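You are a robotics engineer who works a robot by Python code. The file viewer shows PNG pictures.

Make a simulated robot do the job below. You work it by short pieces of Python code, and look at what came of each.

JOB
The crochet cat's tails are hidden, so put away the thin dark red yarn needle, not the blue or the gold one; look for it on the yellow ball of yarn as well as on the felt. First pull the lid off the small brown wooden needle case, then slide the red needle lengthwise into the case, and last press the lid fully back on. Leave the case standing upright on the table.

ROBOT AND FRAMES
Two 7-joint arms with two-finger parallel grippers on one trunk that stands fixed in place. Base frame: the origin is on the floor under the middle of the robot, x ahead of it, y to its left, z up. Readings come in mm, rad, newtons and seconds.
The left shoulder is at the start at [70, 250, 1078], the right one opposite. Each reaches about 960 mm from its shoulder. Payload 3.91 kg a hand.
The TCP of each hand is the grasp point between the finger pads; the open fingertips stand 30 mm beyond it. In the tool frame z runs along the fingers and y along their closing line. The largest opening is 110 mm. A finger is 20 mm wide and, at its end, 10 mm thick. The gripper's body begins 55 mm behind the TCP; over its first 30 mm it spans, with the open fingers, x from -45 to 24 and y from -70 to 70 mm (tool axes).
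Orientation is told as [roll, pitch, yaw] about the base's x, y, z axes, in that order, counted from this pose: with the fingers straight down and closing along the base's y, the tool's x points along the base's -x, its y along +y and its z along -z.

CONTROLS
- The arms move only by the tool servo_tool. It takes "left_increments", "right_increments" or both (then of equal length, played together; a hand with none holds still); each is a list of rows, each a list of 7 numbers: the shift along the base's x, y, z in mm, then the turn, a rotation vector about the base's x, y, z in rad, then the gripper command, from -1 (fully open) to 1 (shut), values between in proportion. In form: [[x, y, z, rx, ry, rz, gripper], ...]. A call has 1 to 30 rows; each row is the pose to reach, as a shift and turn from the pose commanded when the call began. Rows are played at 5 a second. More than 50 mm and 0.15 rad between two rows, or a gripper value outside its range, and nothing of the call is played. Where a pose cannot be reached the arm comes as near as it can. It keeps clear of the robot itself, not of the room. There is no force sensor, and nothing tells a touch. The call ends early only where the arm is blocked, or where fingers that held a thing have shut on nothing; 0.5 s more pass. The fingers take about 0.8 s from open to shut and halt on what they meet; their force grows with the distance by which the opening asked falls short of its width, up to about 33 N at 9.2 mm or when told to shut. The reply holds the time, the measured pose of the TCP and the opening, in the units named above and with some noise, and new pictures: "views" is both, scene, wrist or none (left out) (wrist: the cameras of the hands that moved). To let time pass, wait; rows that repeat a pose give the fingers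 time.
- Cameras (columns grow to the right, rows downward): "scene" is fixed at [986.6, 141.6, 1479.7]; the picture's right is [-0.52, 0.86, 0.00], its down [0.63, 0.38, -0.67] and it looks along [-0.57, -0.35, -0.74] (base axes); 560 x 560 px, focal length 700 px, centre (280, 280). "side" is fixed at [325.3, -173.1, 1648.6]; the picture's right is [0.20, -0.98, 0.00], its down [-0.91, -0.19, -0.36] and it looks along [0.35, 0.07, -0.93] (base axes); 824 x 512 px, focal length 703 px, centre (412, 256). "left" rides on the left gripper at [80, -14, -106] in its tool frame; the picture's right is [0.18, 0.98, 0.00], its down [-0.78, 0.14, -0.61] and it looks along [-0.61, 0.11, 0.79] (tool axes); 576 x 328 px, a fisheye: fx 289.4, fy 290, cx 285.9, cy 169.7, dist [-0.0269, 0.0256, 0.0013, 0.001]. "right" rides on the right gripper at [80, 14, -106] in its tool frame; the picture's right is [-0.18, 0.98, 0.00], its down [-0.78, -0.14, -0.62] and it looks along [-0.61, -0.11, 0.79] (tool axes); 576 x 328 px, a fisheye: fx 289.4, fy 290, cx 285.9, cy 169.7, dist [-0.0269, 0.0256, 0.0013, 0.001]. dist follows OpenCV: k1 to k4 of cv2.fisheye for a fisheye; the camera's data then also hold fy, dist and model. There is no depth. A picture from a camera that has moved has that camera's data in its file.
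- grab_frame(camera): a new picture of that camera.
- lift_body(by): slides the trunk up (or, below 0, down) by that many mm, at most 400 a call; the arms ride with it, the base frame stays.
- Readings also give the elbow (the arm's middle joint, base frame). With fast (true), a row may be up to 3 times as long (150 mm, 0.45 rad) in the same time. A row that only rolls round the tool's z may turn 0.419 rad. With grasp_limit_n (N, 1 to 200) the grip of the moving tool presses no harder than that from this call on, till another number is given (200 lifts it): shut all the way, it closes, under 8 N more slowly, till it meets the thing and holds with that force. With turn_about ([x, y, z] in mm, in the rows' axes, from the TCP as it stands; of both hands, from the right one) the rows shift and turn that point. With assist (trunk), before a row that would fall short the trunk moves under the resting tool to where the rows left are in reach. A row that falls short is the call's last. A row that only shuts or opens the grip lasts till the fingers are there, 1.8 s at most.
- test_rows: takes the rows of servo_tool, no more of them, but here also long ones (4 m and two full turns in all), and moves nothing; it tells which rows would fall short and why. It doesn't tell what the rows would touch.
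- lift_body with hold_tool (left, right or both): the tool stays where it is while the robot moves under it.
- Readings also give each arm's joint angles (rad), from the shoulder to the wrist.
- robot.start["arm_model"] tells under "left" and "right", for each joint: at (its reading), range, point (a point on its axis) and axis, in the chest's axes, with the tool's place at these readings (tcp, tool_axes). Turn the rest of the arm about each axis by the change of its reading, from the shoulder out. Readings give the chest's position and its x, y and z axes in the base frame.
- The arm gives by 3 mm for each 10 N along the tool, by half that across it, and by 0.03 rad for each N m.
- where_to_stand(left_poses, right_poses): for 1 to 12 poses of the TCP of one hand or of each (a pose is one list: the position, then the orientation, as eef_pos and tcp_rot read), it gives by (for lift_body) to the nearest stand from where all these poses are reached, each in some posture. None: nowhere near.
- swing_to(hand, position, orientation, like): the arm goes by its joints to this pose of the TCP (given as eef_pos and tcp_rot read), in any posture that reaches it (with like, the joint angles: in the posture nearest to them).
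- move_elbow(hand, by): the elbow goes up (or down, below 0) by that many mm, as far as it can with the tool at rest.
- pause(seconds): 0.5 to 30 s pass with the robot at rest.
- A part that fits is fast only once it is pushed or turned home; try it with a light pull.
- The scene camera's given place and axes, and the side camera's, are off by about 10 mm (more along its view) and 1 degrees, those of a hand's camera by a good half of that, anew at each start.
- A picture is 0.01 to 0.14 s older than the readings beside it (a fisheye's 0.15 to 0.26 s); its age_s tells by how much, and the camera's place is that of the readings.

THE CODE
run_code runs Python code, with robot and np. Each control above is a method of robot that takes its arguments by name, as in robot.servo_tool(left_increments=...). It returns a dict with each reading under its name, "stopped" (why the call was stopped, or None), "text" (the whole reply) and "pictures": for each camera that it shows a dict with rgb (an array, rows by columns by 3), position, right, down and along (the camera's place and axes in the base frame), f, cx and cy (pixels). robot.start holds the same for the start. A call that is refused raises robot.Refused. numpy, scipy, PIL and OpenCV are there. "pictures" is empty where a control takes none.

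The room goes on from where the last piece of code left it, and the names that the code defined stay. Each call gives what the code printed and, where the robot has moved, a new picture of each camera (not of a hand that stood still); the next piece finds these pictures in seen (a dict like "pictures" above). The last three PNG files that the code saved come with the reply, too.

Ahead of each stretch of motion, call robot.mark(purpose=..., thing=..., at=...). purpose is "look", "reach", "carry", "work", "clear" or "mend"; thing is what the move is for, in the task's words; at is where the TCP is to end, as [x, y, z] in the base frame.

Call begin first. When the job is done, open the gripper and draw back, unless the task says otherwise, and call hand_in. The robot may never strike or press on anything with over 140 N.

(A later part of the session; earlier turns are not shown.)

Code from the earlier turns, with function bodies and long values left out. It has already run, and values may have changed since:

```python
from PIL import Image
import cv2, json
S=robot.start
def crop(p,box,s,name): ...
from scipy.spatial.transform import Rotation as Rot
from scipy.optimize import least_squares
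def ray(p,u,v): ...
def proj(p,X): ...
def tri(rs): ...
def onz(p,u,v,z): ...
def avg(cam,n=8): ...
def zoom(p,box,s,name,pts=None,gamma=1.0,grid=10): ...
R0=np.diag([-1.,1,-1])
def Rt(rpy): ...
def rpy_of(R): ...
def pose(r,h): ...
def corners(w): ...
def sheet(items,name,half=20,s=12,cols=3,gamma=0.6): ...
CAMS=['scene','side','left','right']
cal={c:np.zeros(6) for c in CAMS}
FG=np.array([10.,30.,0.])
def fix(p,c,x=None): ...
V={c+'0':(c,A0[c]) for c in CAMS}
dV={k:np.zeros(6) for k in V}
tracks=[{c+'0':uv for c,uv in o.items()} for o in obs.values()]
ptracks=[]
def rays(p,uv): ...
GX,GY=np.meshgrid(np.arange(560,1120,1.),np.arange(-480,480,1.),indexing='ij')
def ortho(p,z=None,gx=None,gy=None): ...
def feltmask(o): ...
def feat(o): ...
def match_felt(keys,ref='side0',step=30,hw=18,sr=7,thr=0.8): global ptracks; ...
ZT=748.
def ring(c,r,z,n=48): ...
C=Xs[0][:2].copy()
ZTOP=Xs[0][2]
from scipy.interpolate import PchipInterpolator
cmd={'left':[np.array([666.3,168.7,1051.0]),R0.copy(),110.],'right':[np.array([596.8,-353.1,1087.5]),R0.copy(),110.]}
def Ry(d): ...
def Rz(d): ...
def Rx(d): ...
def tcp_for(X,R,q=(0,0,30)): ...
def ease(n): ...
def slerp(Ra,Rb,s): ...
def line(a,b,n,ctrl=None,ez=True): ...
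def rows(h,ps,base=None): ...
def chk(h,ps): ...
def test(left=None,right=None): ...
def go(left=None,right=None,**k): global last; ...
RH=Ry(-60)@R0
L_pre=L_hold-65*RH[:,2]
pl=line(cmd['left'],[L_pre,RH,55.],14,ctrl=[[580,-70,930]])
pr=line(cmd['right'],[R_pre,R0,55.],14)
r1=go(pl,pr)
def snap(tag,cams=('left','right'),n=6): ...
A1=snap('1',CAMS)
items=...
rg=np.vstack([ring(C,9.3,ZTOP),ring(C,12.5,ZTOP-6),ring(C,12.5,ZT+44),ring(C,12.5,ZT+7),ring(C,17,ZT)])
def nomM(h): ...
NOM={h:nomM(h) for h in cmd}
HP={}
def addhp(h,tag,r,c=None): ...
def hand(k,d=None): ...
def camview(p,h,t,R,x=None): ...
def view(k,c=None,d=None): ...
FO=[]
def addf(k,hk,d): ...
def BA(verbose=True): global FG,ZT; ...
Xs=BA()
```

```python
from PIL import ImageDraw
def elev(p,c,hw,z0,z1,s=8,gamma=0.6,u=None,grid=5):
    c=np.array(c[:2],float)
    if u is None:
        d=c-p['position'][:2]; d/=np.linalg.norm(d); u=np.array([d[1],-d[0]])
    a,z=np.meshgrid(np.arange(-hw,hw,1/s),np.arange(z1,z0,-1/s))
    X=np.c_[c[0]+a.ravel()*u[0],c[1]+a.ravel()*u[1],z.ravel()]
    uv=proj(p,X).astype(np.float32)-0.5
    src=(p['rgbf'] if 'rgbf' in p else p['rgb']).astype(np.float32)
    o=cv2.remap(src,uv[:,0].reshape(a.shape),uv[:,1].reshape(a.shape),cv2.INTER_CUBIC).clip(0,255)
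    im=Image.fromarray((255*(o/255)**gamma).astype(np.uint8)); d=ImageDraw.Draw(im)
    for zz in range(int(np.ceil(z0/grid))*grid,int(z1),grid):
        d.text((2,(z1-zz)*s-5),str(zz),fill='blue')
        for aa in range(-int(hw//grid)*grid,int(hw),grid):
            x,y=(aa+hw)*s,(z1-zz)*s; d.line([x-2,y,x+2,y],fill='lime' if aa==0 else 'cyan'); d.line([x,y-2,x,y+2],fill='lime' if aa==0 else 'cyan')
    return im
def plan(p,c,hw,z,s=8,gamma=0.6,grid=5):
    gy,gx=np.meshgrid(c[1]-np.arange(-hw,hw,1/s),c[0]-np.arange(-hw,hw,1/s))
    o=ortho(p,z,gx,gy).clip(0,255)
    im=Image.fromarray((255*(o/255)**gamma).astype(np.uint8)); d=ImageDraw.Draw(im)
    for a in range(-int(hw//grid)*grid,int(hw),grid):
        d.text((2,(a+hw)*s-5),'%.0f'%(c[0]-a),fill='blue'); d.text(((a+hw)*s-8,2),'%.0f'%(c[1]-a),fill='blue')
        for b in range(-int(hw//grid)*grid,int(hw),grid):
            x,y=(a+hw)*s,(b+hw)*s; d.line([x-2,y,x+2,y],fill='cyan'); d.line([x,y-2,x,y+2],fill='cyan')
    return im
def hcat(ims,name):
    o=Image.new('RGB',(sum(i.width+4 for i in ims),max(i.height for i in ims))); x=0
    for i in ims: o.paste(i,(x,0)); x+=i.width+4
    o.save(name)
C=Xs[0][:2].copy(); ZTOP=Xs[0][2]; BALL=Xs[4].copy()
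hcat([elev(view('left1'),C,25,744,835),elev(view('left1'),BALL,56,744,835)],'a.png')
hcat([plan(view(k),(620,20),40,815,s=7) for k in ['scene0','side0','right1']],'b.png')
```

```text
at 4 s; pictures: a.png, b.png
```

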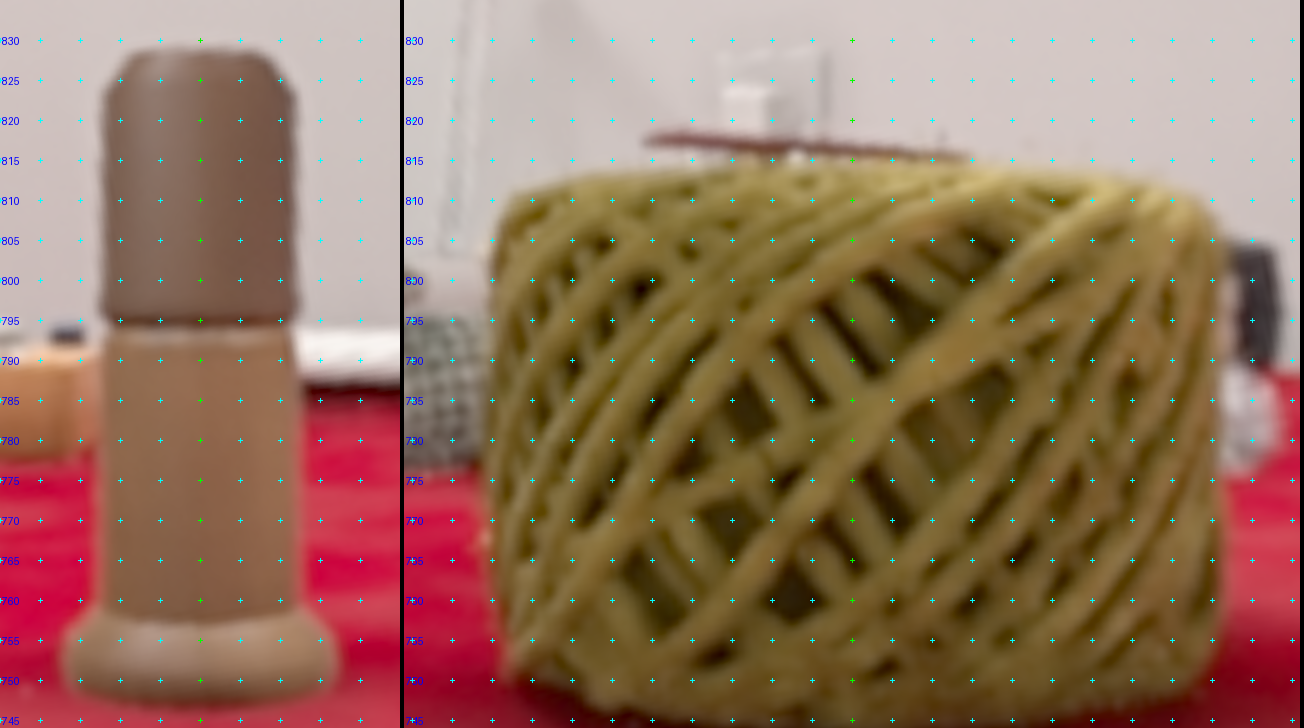

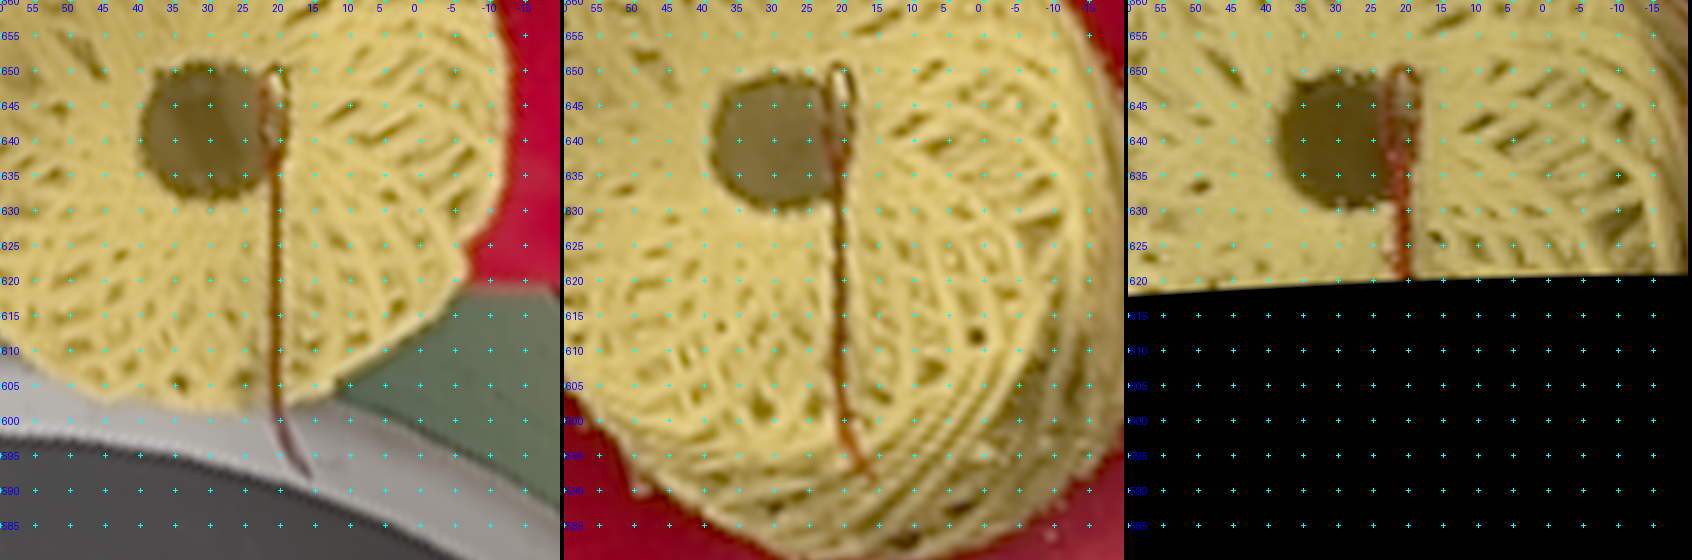

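```python
def rebase(h,tag):
    t,R,w=hand(h+tag); cmd[h][0]=t.copy(); cmd[h][1]=R.copy()
rebase('left','1'); rebase('right','1')
L_hold=tcp_for([C[0]+7,C[1],771.5],RH); R_grip=np.array([C[0],C[1],833.])
pl=line(cmd['left'],[L_hold,RH,40.],7)
pr=line(cmd['right'],[R_grip,R0,40.],7,ctrl=[[C[0],C[1],905],[C[0],C[1],870]])
for a,b in zip(pl,pr): print(a[0],b[0],b[2])
robot.mark(purpose='reach',thing='needle case and its lid',at=R_grip.tolist())
r2=go(pl,pr)
def snap(tag,r,cams=CAMS,n=6):
    out={}
    for c in cams:
        p=avg(c,n); out[c]=p
        if c in('left','right'): V[c+tag]=(c,p); addhp(c,tag,r)
    return out
A2=snap('2',r2)
hcat([elev(view('left2'),C,40,744,835,u=np.array([0,-1.])),plan(view('right2'),C,40,ZTOP)],'a.png')
```

```text
[ 598.649 -110.772  815.091] [ 668.208 -129.494  925.796] 53.767223231024296
[ 606.631 -110.689  810.724] [ 668.869 -121.947  913.24 ] 51.66451278406133
[ 616.9   -110.583  805.107] [ 669.431 -115.541  896.052] 48.959789553037034
[ 627.984 -110.469  799.044] [ 669.753 -111.858  876.385] 46.040210446962966
[ 638.252 -110.362  793.427] [ 669.872 -110.505  857.329] 43.33548721593867
[ 646.235 -110.28   789.06 ] [ 669.895 -110.245  842.079] 41.23277676897571
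[ 650.915 -110.231  786.5  ] [ 669.896 -110.231  833.   ] 40.0
t 6.1 stopped None
left [ 650.6 -109.4  785.7] err [-0.315  0.831 -0.8  ] [ 0.001 -0.001  0.005] w 41.0 q [1.506, -0.021, -2.018, 1.541, -2.716, 1.375, -1.166] elbow [469.5, 223.7, 1043.4]
right [ 671.9 -112.1  833.7] err [ 2.004 -1.869  0.7  ] [ 0.003  0.003 -0.   ] w 41.0 q [1.525, 0.438, -1.635, 1.396, -1.597, 1.482, -2.182] elbow [439.2, -403.8, 1060.6]
at 6 s; pictures: scene, right, left, side, a.png
```

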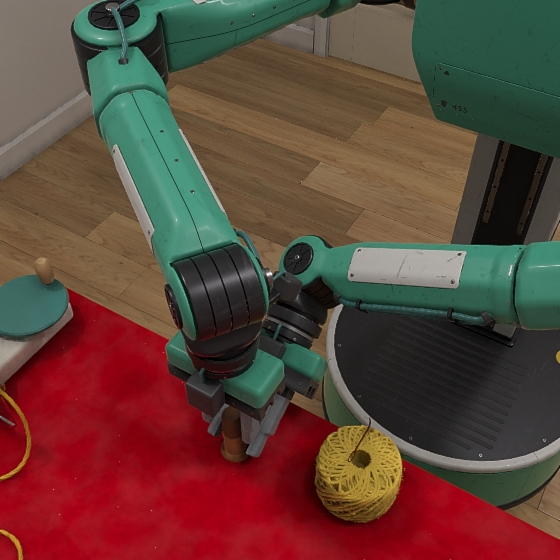

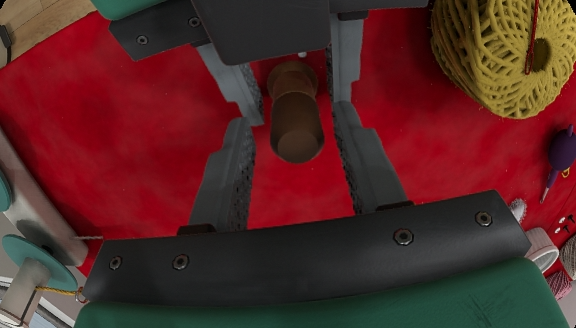

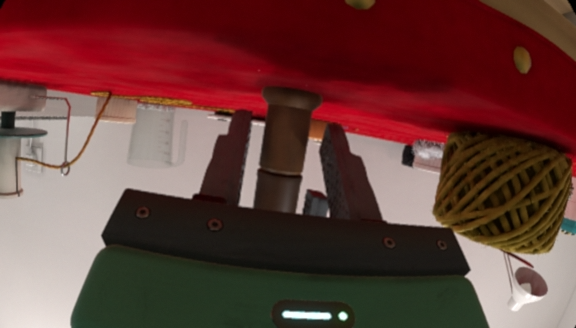

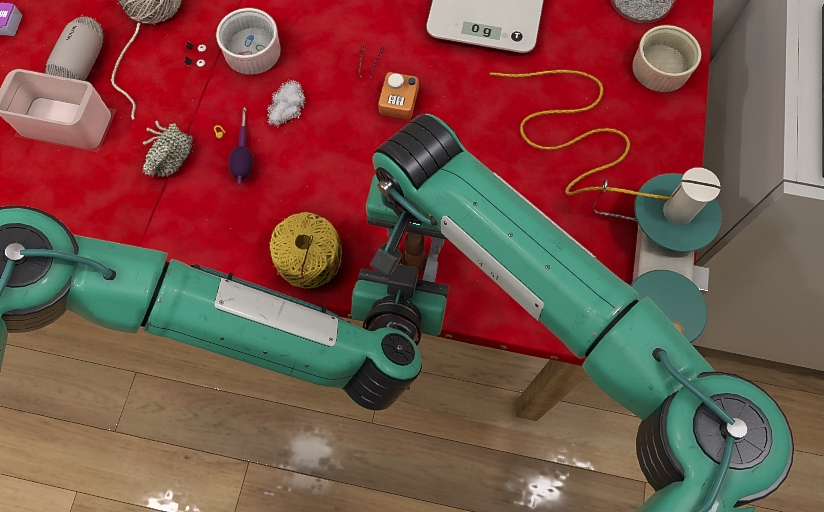

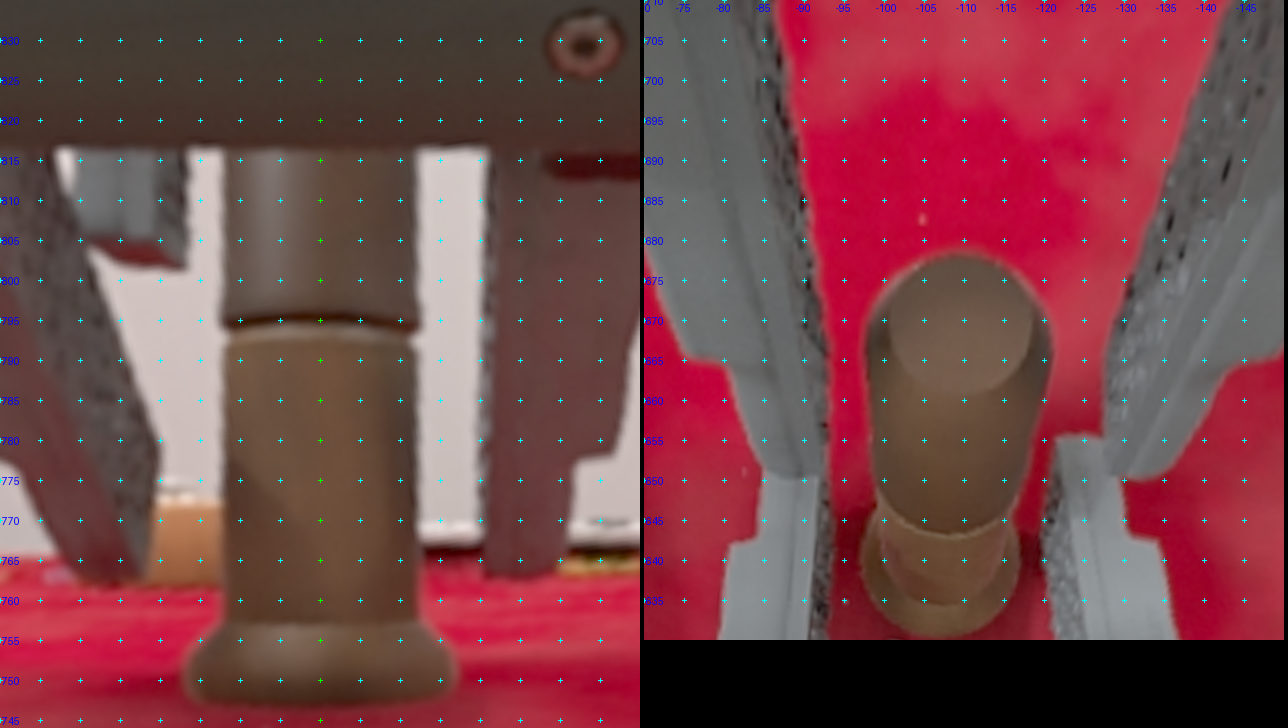

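```python
def resect(k,refs=('side0','right1'),extra=(),n=2,step=14,hw=12,sr=6,thr=0.75):
    for it in range(n):
        p=view(k); o=ortho(p); Fk=feat(o); Mk=feltmask(o); Xp=[];U=[]
        for ref in refs[:1]:
            orf=ortho(view(ref)); Fr=feat(orf); Mr=feltmask(orf)
            for i in range(40,330,step):
                for j in range(100,800,step):
                    if not(Mr[i-hw:i+hw+1,j-hw:j+hw+1].all() and Mk[i-hw-3:i+hw+4,j-hw-3:j+hw+4].all()): continue
                    c=cv2.matchTemplate(Fk[i-hw-sr:i+hw+sr+1,j-hw-sr:j+hw+sr+1],Fr[i-hw:i+hw+1,j-hw:j+hw+1],cv2.TM_CCOEFF_NORMED)
                    a,b=np.unravel_index(c.argmax(),c.shape)
                    if c[a,b]<thr or not(0<a<2*sr and 0<b<2*sr): continue
                    g=np.array([c[a+1,b]-c[a-1,b],c[a,b+1]-c[a,b-1]])/2
                    hxy=(c[a+1,b+1]+c[a-1,b-1]-c[a+1,b-1]-c[a-1,b+1])/4
                    d=-np.linalg.solve([[c[a+1,b]+c[a-1,b]-2*c[a,b],hxy],[hxy,c[a,b+1]+c[a,b-1]-2*c[a,b]]],g)
                    Xp.append([GX[i,j],GY[i,j],ZT]); U.append(proj(p,[GX[i,j]+a-sr+d[0],GY[i,j]+b-sr+d[1],ZT]))
        for X,uv in extra: Xp.append(X);U.append(uv)
        if not Xp: print('no matches'); return hand(k)
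        Xp=np.array(Xp,float);U=np.array(U,float)
        def f(d):
            e=(np.atleast_2d(proj(view(k,None,{k:np.r_[d,0]}),Xp))-U)/0.3; m=np.linalg.norm(e,axis=1)+1e-9
            return np.r_[(e*(np.sqrt(2*np.log1p(m**2/2))/m)[:,None]).ravel(),d/[.7,.7,.7,.003,.003,.003]]
        s=least_squares(f,HP[k]['d'][:6],x_scale=[1,1,1,.003,.003,.003]); HP[k]['d']=np.r_[s.x,0]
    t,R,w=hand(k); print(k,len(Xp),'pts, med',np.median(np.linalg.norm(np.atleast_2d(proj(view(k),Xp))-U,axis=1)).round(2),'tcp',t,'rpy',rpy_of(R),'d',s.x)
    return t,R,w
t,R,w=resect('right2')
print(R.T@(np.r_[C,ZTOP]-t))
hcat([plan(view('right2'),C,25,ZTOP,s=12),plan(view('right2'),C,25,793.5,s=12)],'a.png')
```

```text
right2 175 pts, med 0.11 tcp [ 672.344 -112.591  833.914] rpy [ 0.002  0.004 -0.001] d [ 0.444 -0.491  0.214 -0.001  0.001 -0.001]
[2.425 2.344 6.168]
at 6 s; pictures: a.png
```

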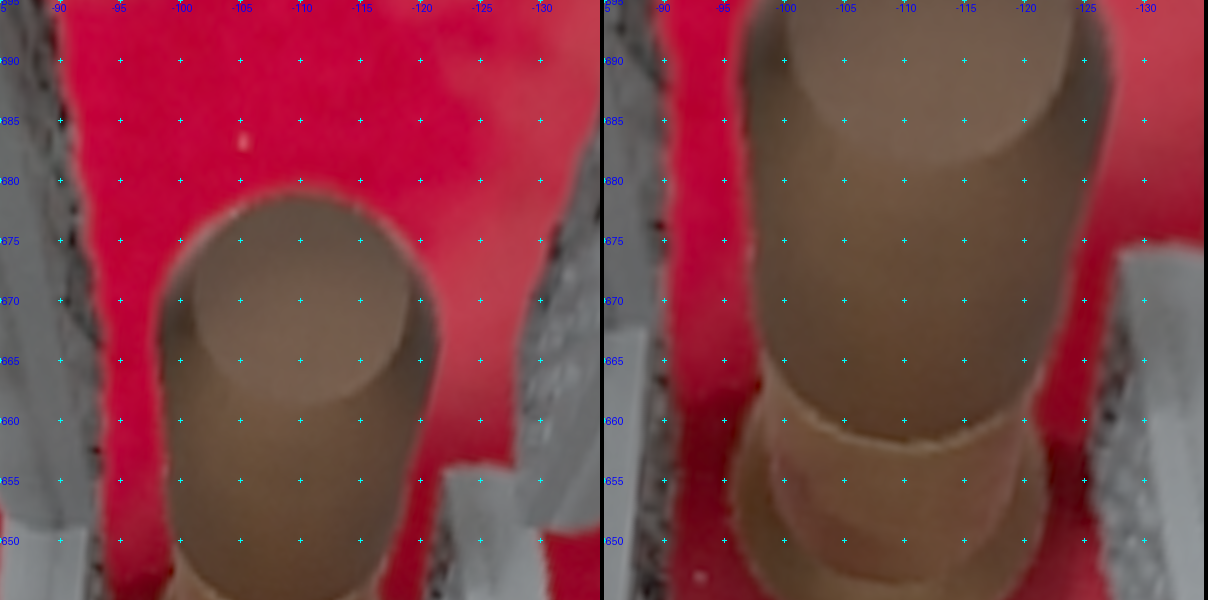

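```python
rebase('right','2')
Rg=np.array([C[0],C[1]+0.2,833.])
pl=[[L_hold,RH,w] for w in (28,18,0,0,0,0)]
pr=[[Rg,R0,w] for w in (40,34,28,18,0,0)]
robot.mark(purpose='reach',thing='lid of the needle case',at=Rg.tolist())
r3=go(pl,pr)
A3=snap('3',r3); t,R,w=resect('right3')
hcat([elev(view('left3'),C,40,744,835,u=np.array([0,-1.])),plan(view('right3'),C,30,ZTOP,s=12)],'a.png')
```

```text
t 8.2 stopped None
left [ 650.9 -109.   786.4] err [-0.015  1.231 -0.1  ] [ 0.    -0.003  0.006] w 24.5 q [1.508, -0.019, -2.016, 1.543, -2.714, 1.375, -1.166] elbow [468.8, 223.5, 1044.5]
right [ 668.1 -108.8  831.7] err [-1.796  1.231 -1.3  ] [-0.009 -0.003  0.001] w 24.9 q [1.527, 0.436, -1.641, 1.41, -1.607, 1.482, -2.162] elbow [439.2, -399.0, 1061.7]
right3 192 pts, med 0.12 tcp [ 668.775 -109.394  832.188] rpy [-0.008 -0.002 -0.002] d [ 0.675 -0.594  0.488  0.001  0.001 -0.003]
at 8 s; pictures: scene, right, left, side, a.png
```

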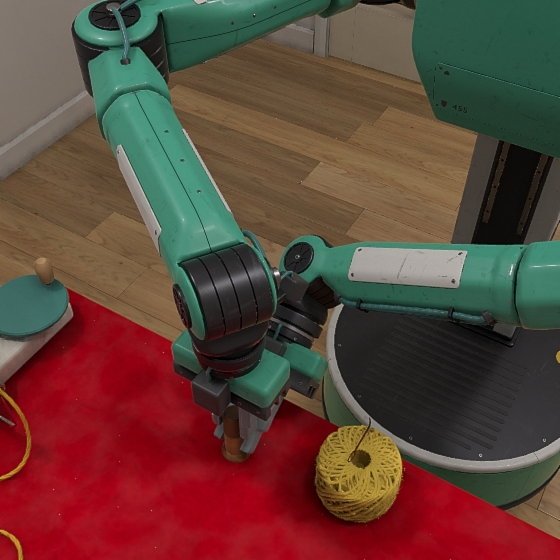

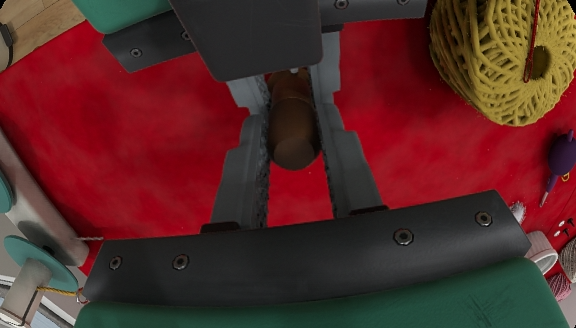

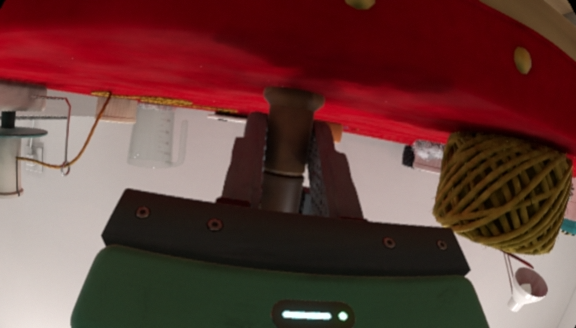

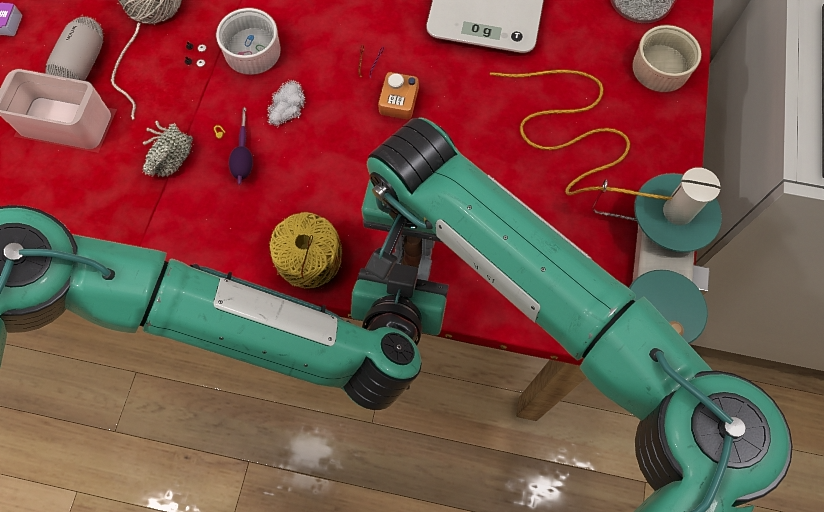

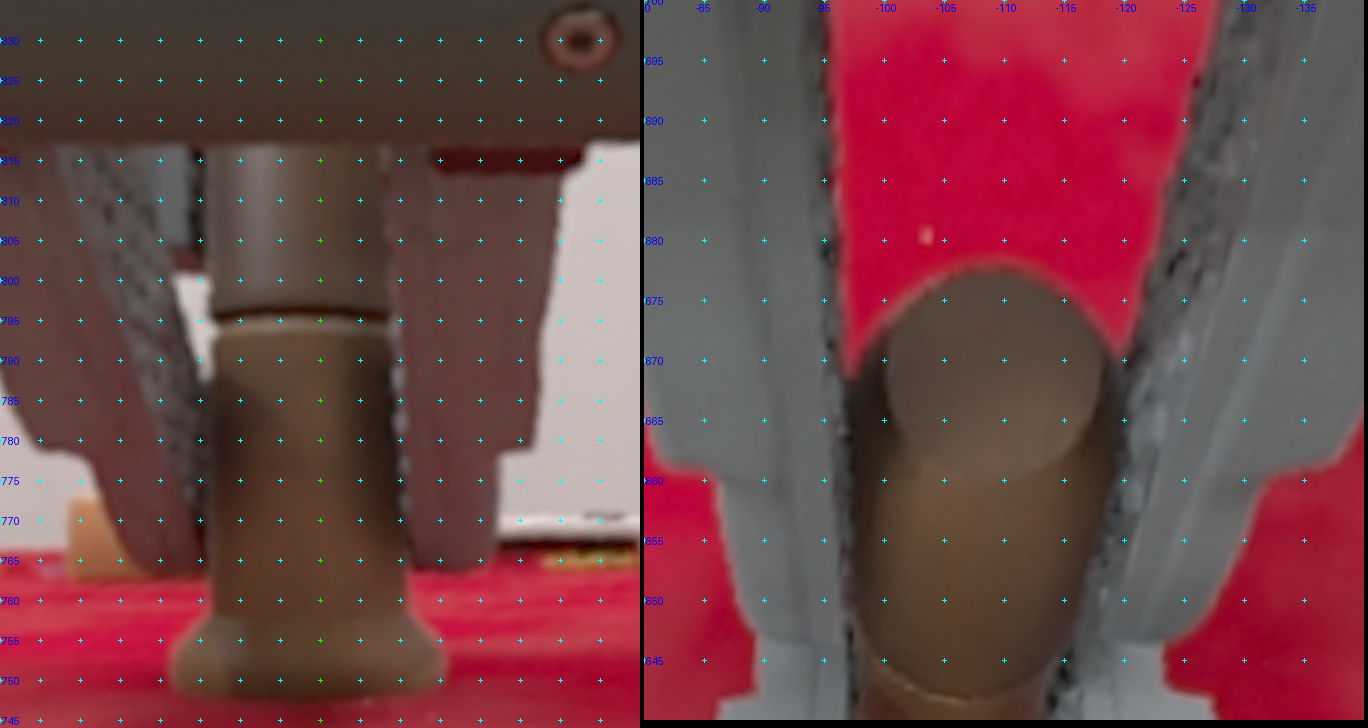

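```python
pr=[[Rg+[0,0,z],R0,0] for z in (2,5,9,14,20,28,37,44,48)]
robot.mark(purpose='work',thing='lid of the needle case',at=pr[-1][0].tolist())
r4=go(None,pr)
A4=snap('4',r4); t,R,w=resect('right4')
hcat([elev(view('left4'),C,40,744,835,u=np.array([0,-1.])),plan(view('right4'),C,30,805,s=12)],'a.png')
sheet([(A4[c],proj(view(c+'0'),[*C,810]),None) for c in('scene','side')],'b.png',half=45,s=8,cols=2)
```

```text
t 10.3 stopped None
left [ 651.  -108.9  786.4] err [ 0.085  1.331 -0.1  ] [ 0.    -0.003  0.006] w 24.5 q [1.508, -0.019, -2.016, 1.543, -2.714, 1.375, -1.166] elbow [468.8, 223.5, 1044.5]
right [ 668.  -106.3  878.2] err [-1.896  3.731 -2.8  ] [-0.009 -0.003  0.001] w 24.9 q [1.587, 0.435, -1.607, 1.419, -1.564, 1.548, -2.157] elbow [443.4, -400.5, 1083.4]
right4 277 pts, med 0.13 tcp [ 668.088 -107.393  878.062] rpy [-0.009 -0.003 -0.002] d [ 0.088 -1.093 -0.138  0.    -0.    -0.003]
at 10 s; pictures: scene, right, side, a.png, b.png
```

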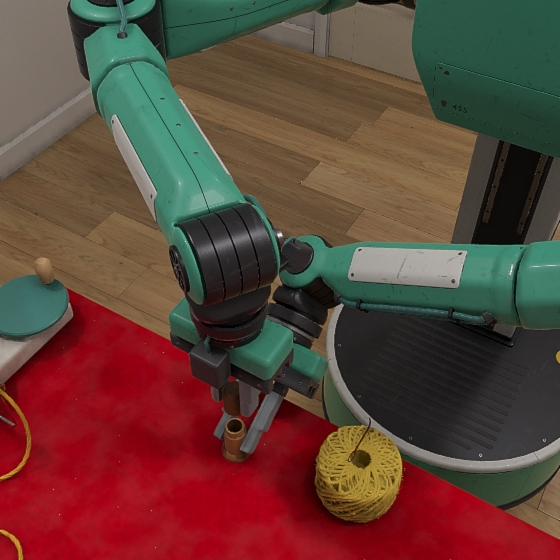

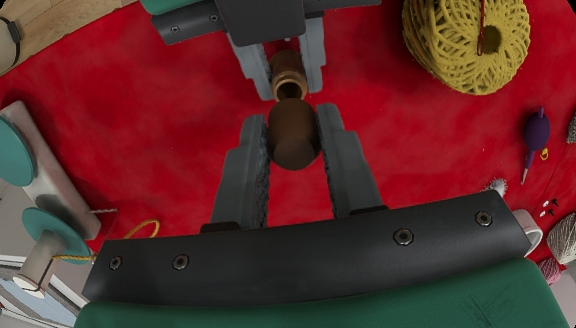

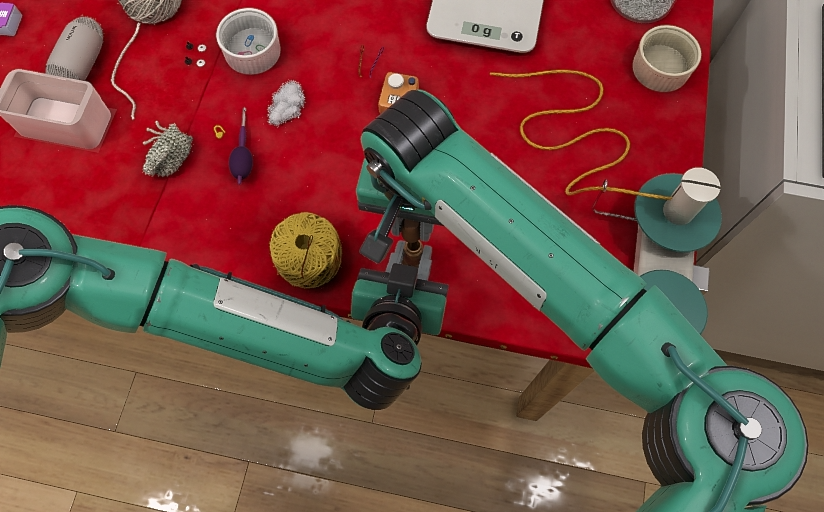

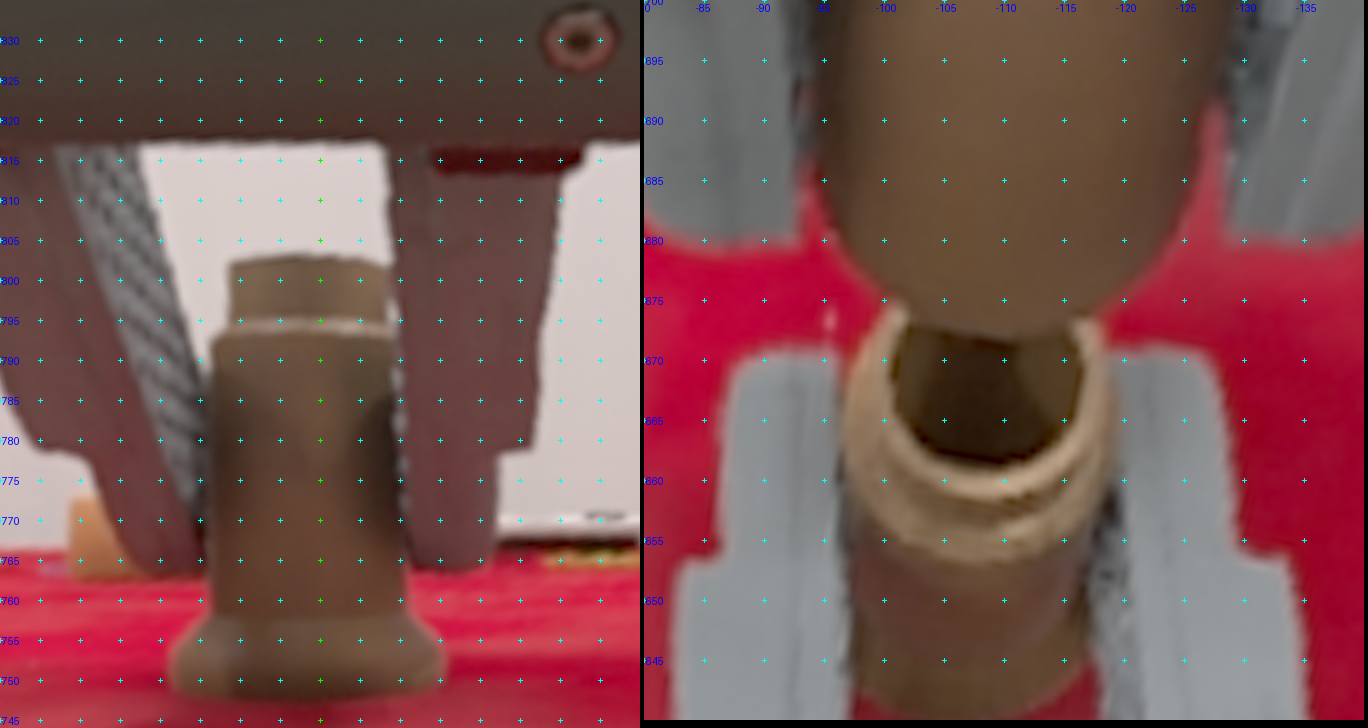

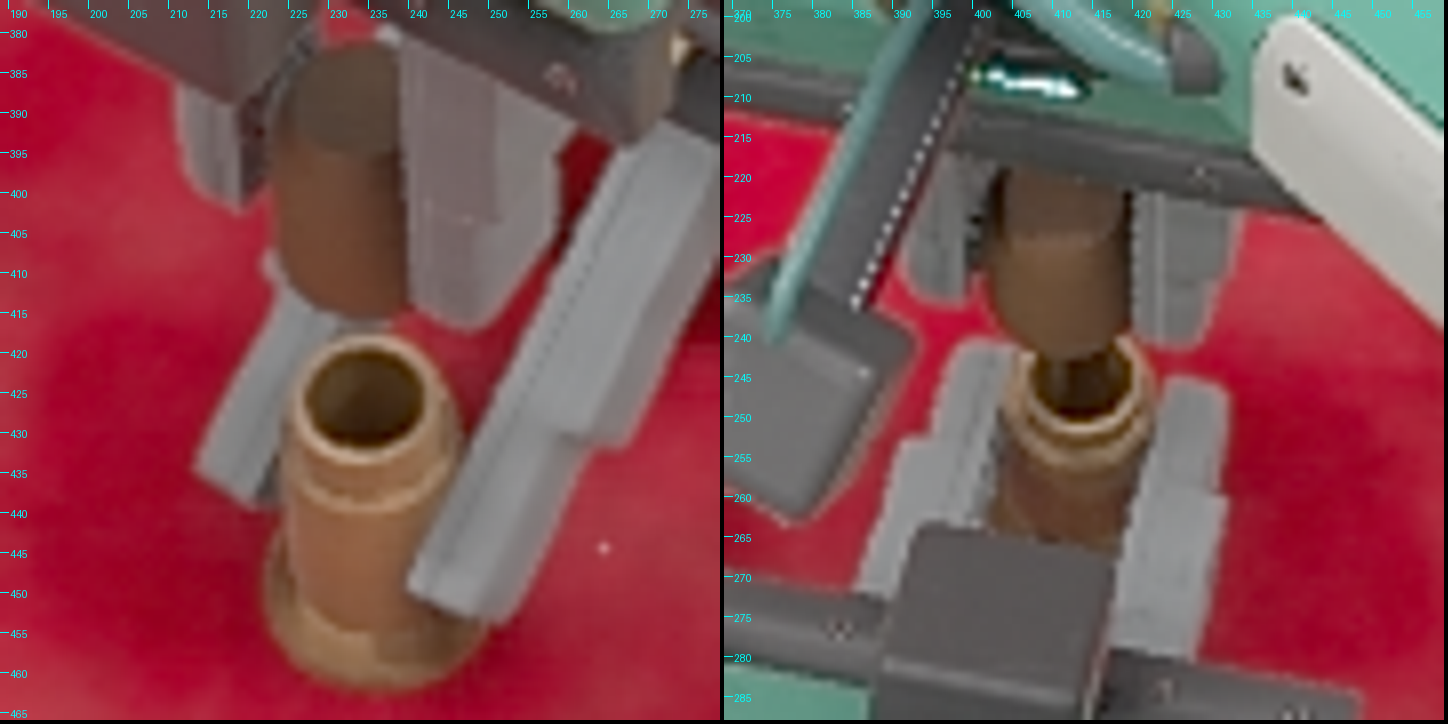

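```python
def spl(h,wps,q=(0,0,30)):
    # wps: (row, point q of the tool in base, R, width)
    t0,Ra,w0=cmd[h]; q=np.array(q,float)
    k=[0]+[w[0] for w in wps]
    Y=[np.r_[t0+Ra@q,0,0,0,w0]]+[np.r_[w[1],Rot.from_matrix(w[2]@Ra.T).as_rotvec(),w[3]] for w in wps]
    f=PchipInterpolator(k,np.array(Y)); out=[]
    for i in range(1,k[-1]+1):
        y=f(i); R=Rot.from_rotvec(y[3:6]).as_matrix()@Ra; out.append([y[:3]-R@q,R,float(y[6])])
    return out
NG=np.array([625.5,20.6,815.])
tipL=cmd['left'][0]+30*RH[:,2]; cmd['left'][2]=22.
pl=spl('left',[(3,tipL,RH,42),(6,tipL-36*RH[:,2],RH,42),(9,[622,-80,835],Ry(-45)@R0,32),(13,[624,0,850],Ry(-14)@R0,18),(15,NG+[0,-1.5,26],Ry(-2)@R0,16),(17,NG+[0,0,12],R0,16)])
tipR=cmd['right'][0]+[0,0,-30]
pr=spl('right',[(1,tipR+[-1,-8,1],R0,0),(5,[658,-214,857],R0,0),(7,[656,-230,858],R0,0),(17,[656,-230,858],R0,0)])
for a,b in zip(pl,pr): print(a[0]+30*a[1][:,2],round(a[2]),b[0])
test(pl,pr)
```

```text
[ 676.896 -110.231  771.5  ] 32 [ 668.896 -118.031  882.   ]
[ 676.896 -110.231  771.5  ] 39 [ 666.701 -137.031  883.265]
[ 676.896 -110.231  771.5  ] 42 [ 663.474 -165.786  884.703]
[ 670.809 -110.231  774.256] 42 [ 660.234 -194.656  886.039]
[ 657.793 -110.231  781.012] 42 [ 658. -214.  887.]
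[ 645.719 -110.231  789.5  ] 42 [ 656.652 -224.842  887.67 ]
[ 635.578 -105.326  803.742] 40 [ 656. -230.  888.]
[626.154 -93.702 822.363] 36 [ 656. -230.  888.]
[622. -80. 835.] 32 [ 656. -230.  888.]
[622.197 -62.41  840.826] 28 [ 656. -230.  888.]
[622.693 -39.622 845.596] 24 [ 656. -230.  888.]
[623.342 -17.023 848.817] 20 [ 656. -230.  888.]
[624.   0. 850.] 18 [ 656. -230.  888.]
[624.903  12.312 846.87 ] 17 [ 656. -230.  888.]
[625.5  19.1 841. ] 16 [ 656. -230.  888.]
[625.5    20.198 834.693] 16 [ 656. -230.  888.]
[625.5  20.6 827. ] 16 [ 656. -230.  888.]
left max step (np.float64(25.3), 0.146)
right max step (np.float64(29.1), 0.0)
every row is in reach
at 10 s; pictures: scene, side
```

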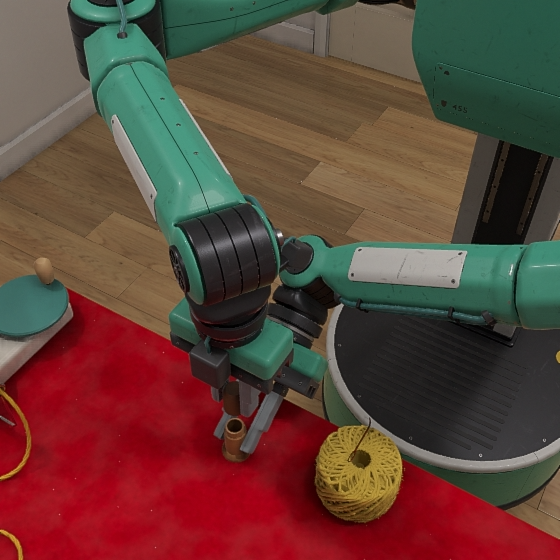

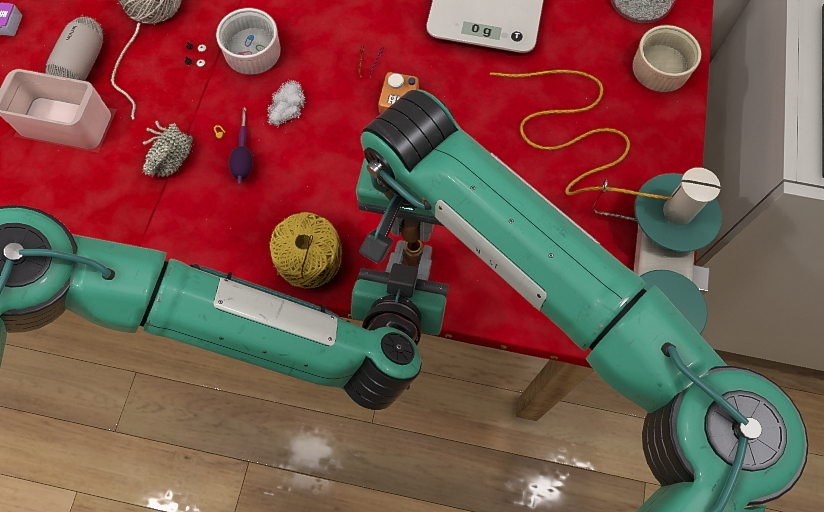

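```python
pr=line(cmd['right'],[np.array([656,-228,888.]),R0,0],5)
pl=[[cmd['left'][0],RH,w] for w in (22,30,38,42,42)]
robot.mark(purpose='carry',thing='lid of the needle case',at=pr[-1][0].tolist())
r5=go(pl,pr)
A5=snap('5',r5)
assert r5['left_width']>36
pl=spl('left',[(1,tipL-8*RH[:,2],RH,42),(3,tipL-38*RH[:,2],RH,42),(6,[622,-80,835],Ry(-45)@R0,32),(10,[624,0,850],Ry(-15)@R0,18),(12,NG+[0,-1.5,26],Ry(-3)@R0,16),(14,NG+[0,0,12],R0,16)])
print(chk('left',pl))
robot.mark(purpose='reach',thing='dark red yarn needle',at=pl[-1][0].tolist())
r6=go(pl,None)
A6=snap('6',r6); t,R,w=resect('left6'); resect('right6')
print('tip',t+30*R[:,2],'needle in tool',R.T@(NG-t))
hcat([plan(view('left6'),(620,20),40,815,s=9)],'a.png')
zoom(A6['left'],(200,20,380,200),5,'b.png',gamma=0.7)
```

```text
t 11.7 stopped None
left [ 650.8 -109.5  786.3] err [-0.115  0.731 -0.2  ] [0.002 0.002 0.007] w 42.5 q [1.501, -0.016, -2.005, 1.543, -2.719, 1.377, -1.178] elbow [469.3, 225.5, 1042.1]
right [ 653.6 -225.3  885.6] err [-2.4  2.7 -2.4] [-0.009 -0.004 -0.001] w 24.9 q [1.606, 0.688, -1.616, 1.545, -1.555, 1.55, -2.285] elbow [392.6, -486.8, 1089.1]
(np.float64(24.4), 0.14)
t 15.0 stopped None
left [626.4  23.  857.1] err [0.9 2.4 0.1] [ 0.002 -0.005  0.002] w 16.4 q [1.581, 0.312, -1.656, 1.48, -1.562, 1.487, -1.974] elbow [458.5, 351.1, 1083.1]
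right [ 653.7 -223.4  886.2] err [-2.3  4.6 -1.8] [-0.009 -0.004  0.001] w 24.9 q [1.606, 0.688, -1.616, 1.545, -1.555, 1.55, -2.285] elbow [392.6, -486.8, 1089.1]
left6 336 pts, med 0.16 tcp [625.214  21.735 859.716] rpy [ 0.002 -0.007  0.   ] d [-1.186 -1.265  2.616 -0.    -0.002 -0.002]
right6 253 pts, med 0.1 tcp [ 654.738 -224.724  886.274] rpy [-0.009 -0.003 -0.001] d [ 1.038 -1.324  0.074 -0.     0.001 -0.002]
tip [625.414  21.79  829.717] needle in tool [ 0.012 -1.216 44.715]
at 15 s; pictures: scene, right, left, side, a.png, b.png
```

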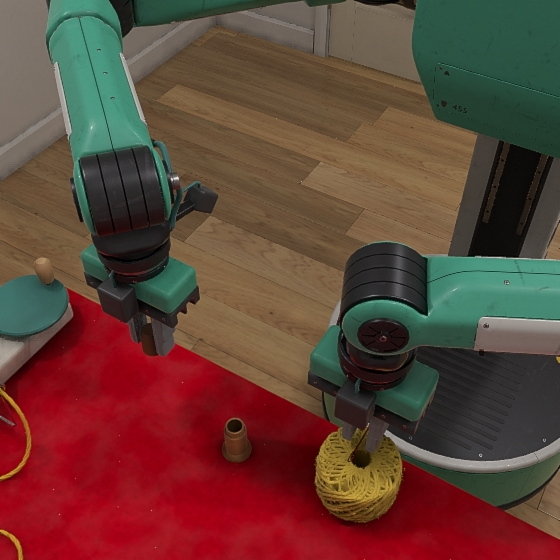

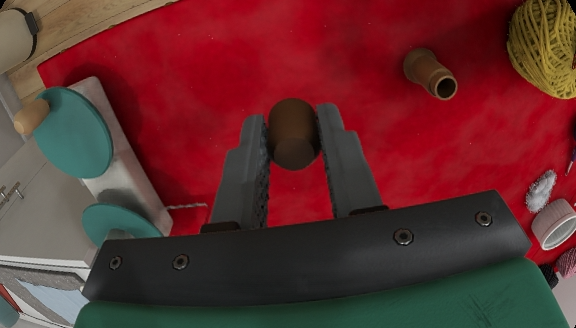

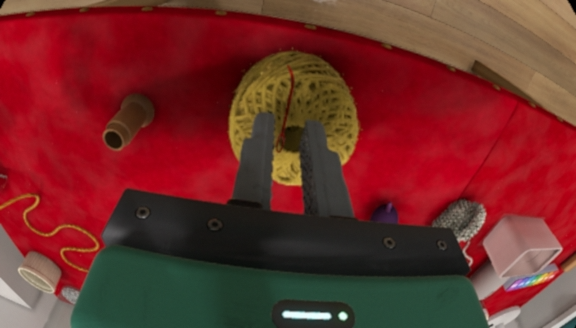

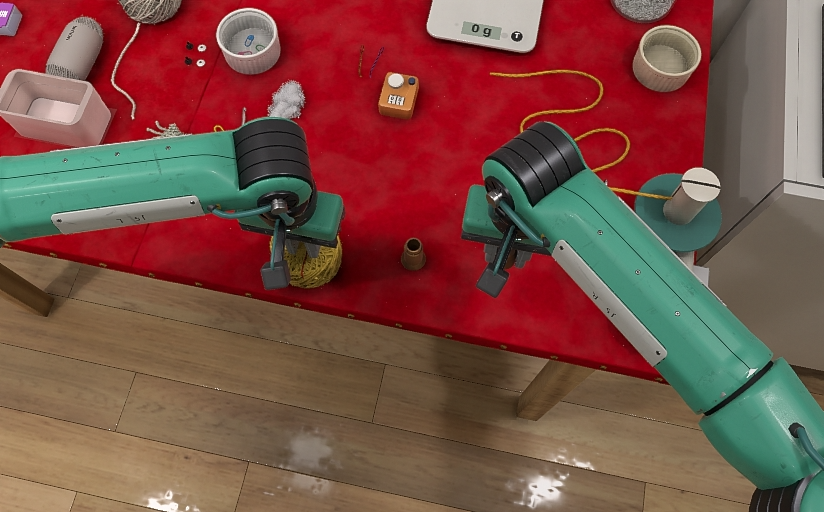

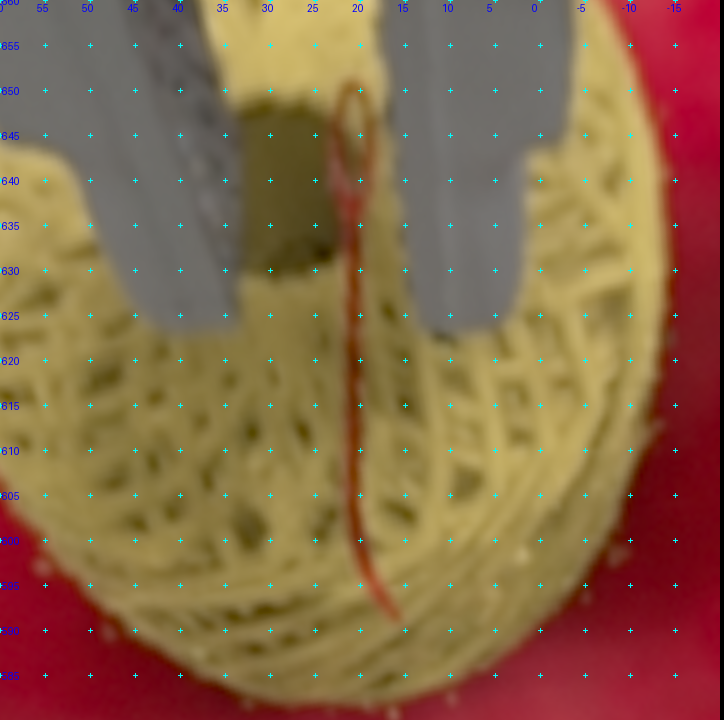

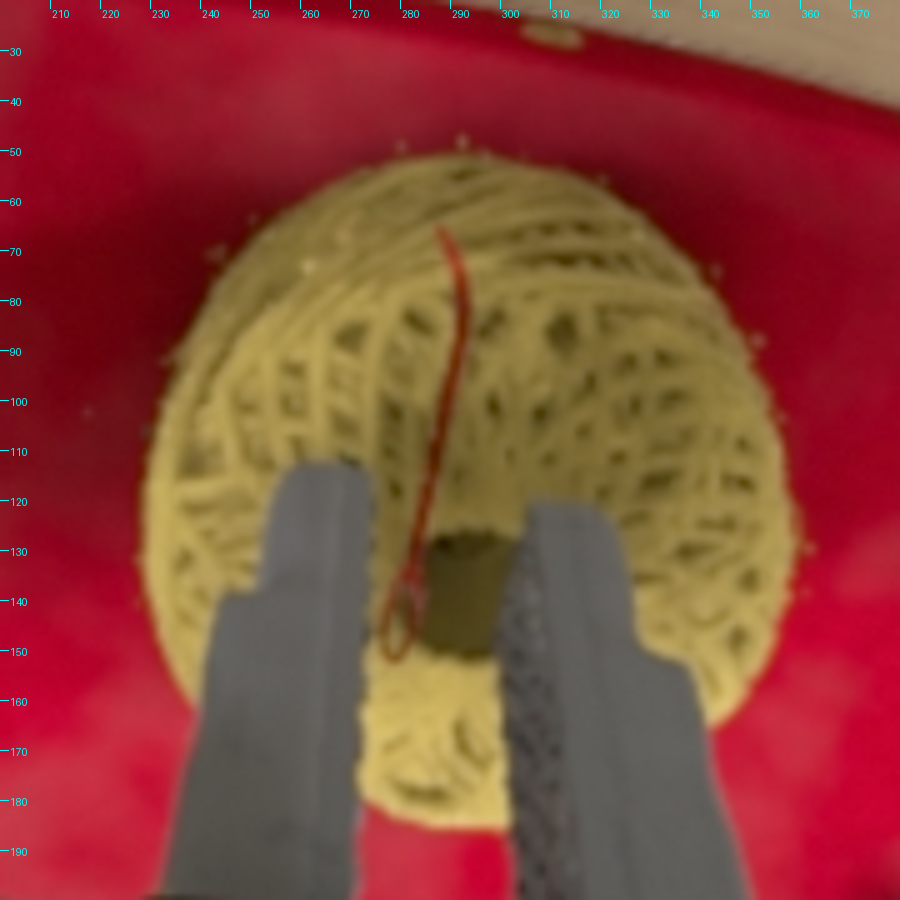

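```python
items=[]
def cv(k,hk,p):
    t,R,w=hand(hk); X=t+corners(w+2*FG[2])@R.T; return proj(view(k),X)
for k,hk,p in [('left6','left6',A6['left']),('scene0','left6',A6['scene']),('side0','left6',A6['side'])]:
    uv=cv(k,hk,p); print(k,uv.ravel()); items.append((p,uv.mean(0),uv))
for k,hk,p in [('scene0','left5',A5['scene']),('side0','left5',A5['side']),('scene0','right6',A6['scene'])]:
    uv=cv(k,hk,p); print(k,uv.ravel()); items.append((p,uv.mean(0),uv))
sheet(items,'a.png',half=28,s=10,cols=3)
for k in ['left2','left3','left4','left5','right5','right3']:
    globals().setdefault('OLD',{})[k]=(V.pop(k),HP.pop(k))
for k in HP:
    if k[-1] not in '01': HP[k]['cmd']=None
tracks[2].update({'left6':(278.6,152.3)}); tracks[3].update({'left6':(287.7,65.0)}); tracks[4].update({'left6':(293.6,139.0)})
match_felt([k for k in V if k!='left1']); Xs=BA()
t,R,w=hand('left6'); print(t+30*R[:,2])
```

```text
left6 [275.175 113.789 269.564 143.614 305.966 118.892 298.539 148.064]
scene0 [358.505 425.548 349.834 439.868 373.42  433.057 364.918 447.621]
side0 [309.071 257.542 313.145 243.012 295.562 254.837 299.736 240.348]
scene0 [219.619 436.44  213.622 435.266 251.571 453.799 246.223 453.018]
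side0 [429.547 257.89  431.355 246.362 398.032 251.876 399.415 240.303]
scene0 [149.918 332.176 138.668 344.17  168.284 341.731 157.181 354.009]
152 felt tracks
scene [-0.913  7.456 -2.279] [ 0.736  0.001 -0.029] sd [1.005 0.857 1.092]
side [ 2.262 -6.311  0.246] [ 0.087  0.123 -0.339] sd [1.027 0.87  1.232]
left [-2.693  2.116 -8.154] [-0.04   0.592 -0.1  ] sd [0.376 0.444 0.54 ]
right [-3.765  1.986  9.961] [-0.289  0.24   0.235] sd [0.253 0.349 0.518]
left0 [ 0.412  1.009 -0.454 -0.001  0.001  0.     0.067]
right0 [ 0.141  0.549 -0.399  0.001 -0.002  0.002  0.16 ]
left1 [-0.064 -0.478 -0.029 -0.    -0.     0.002  0.172]
right1 [-0.154  0.357 -0.305  0.001  0.    -0.    -0.127]
right2 [ 0.243  0.009 -0.023 -0.001  0.001 -0.     0.   ]
right4 [-0.036 -0.5   -0.293  0.    -0.    -0.002  0.   ]
left6 [-1.003 -0.591  1.848 -0.    -0.001 -0.002 -0.   ]
right6 [ 0.801 -0.879 -0.048 -0.     0.    -0.001  0.   ]
ZT 748.8608153697311 0.5603228411124893 FG [ 9.846 29.916  0.543] finger rms 0.3348882744627759 {'scene0': (59, 0.09), 'side0': (157, 0.06), 'left0': (97, 0.05), 'right0': (88, 0.06), 'left1': (3, 0.2), 'right1': (67, 0.06), 'right2': (28, 0.06), 'right4': (47, 0.07), 'left6': (70, 0.07), 'right6': (43, 0.05)}
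[[ 669.869 -109.841  827.446]
 [ 670.832 -109.878  750.456]
 [ 650.586   21.151  814.899]
 [ 591.08    16.426  814.257]
 [ 640.066   30.14   812.845]]
[[0.4, 0.6], [-0.6, 0.1], [-0.4, 0.6], [-0.2, 0.0], [0.1, -0.2], [0.1, 0.2], [0.1, 0.2], [-0.1, -0.5], [-0.2, 0.7], [0.3, -0.4], [-0.1, -0.3], [-0.1, -0.4], [0.1, 0.0], [-0.6, 0.3], [-0.0, 0.5], [-0.1, 0.3], [0.2, -0.5], [-0.0, -0.8], [-0.4, 0.1], [0.1, 0.5], [-0.1, 0.3], [-0.2, 0.0], [0.2, -0.4], [0.1, -0.2], [0.5, 0.1]]
[625.571  22.462 828.949]
at 15 s; pictures: a.png
```

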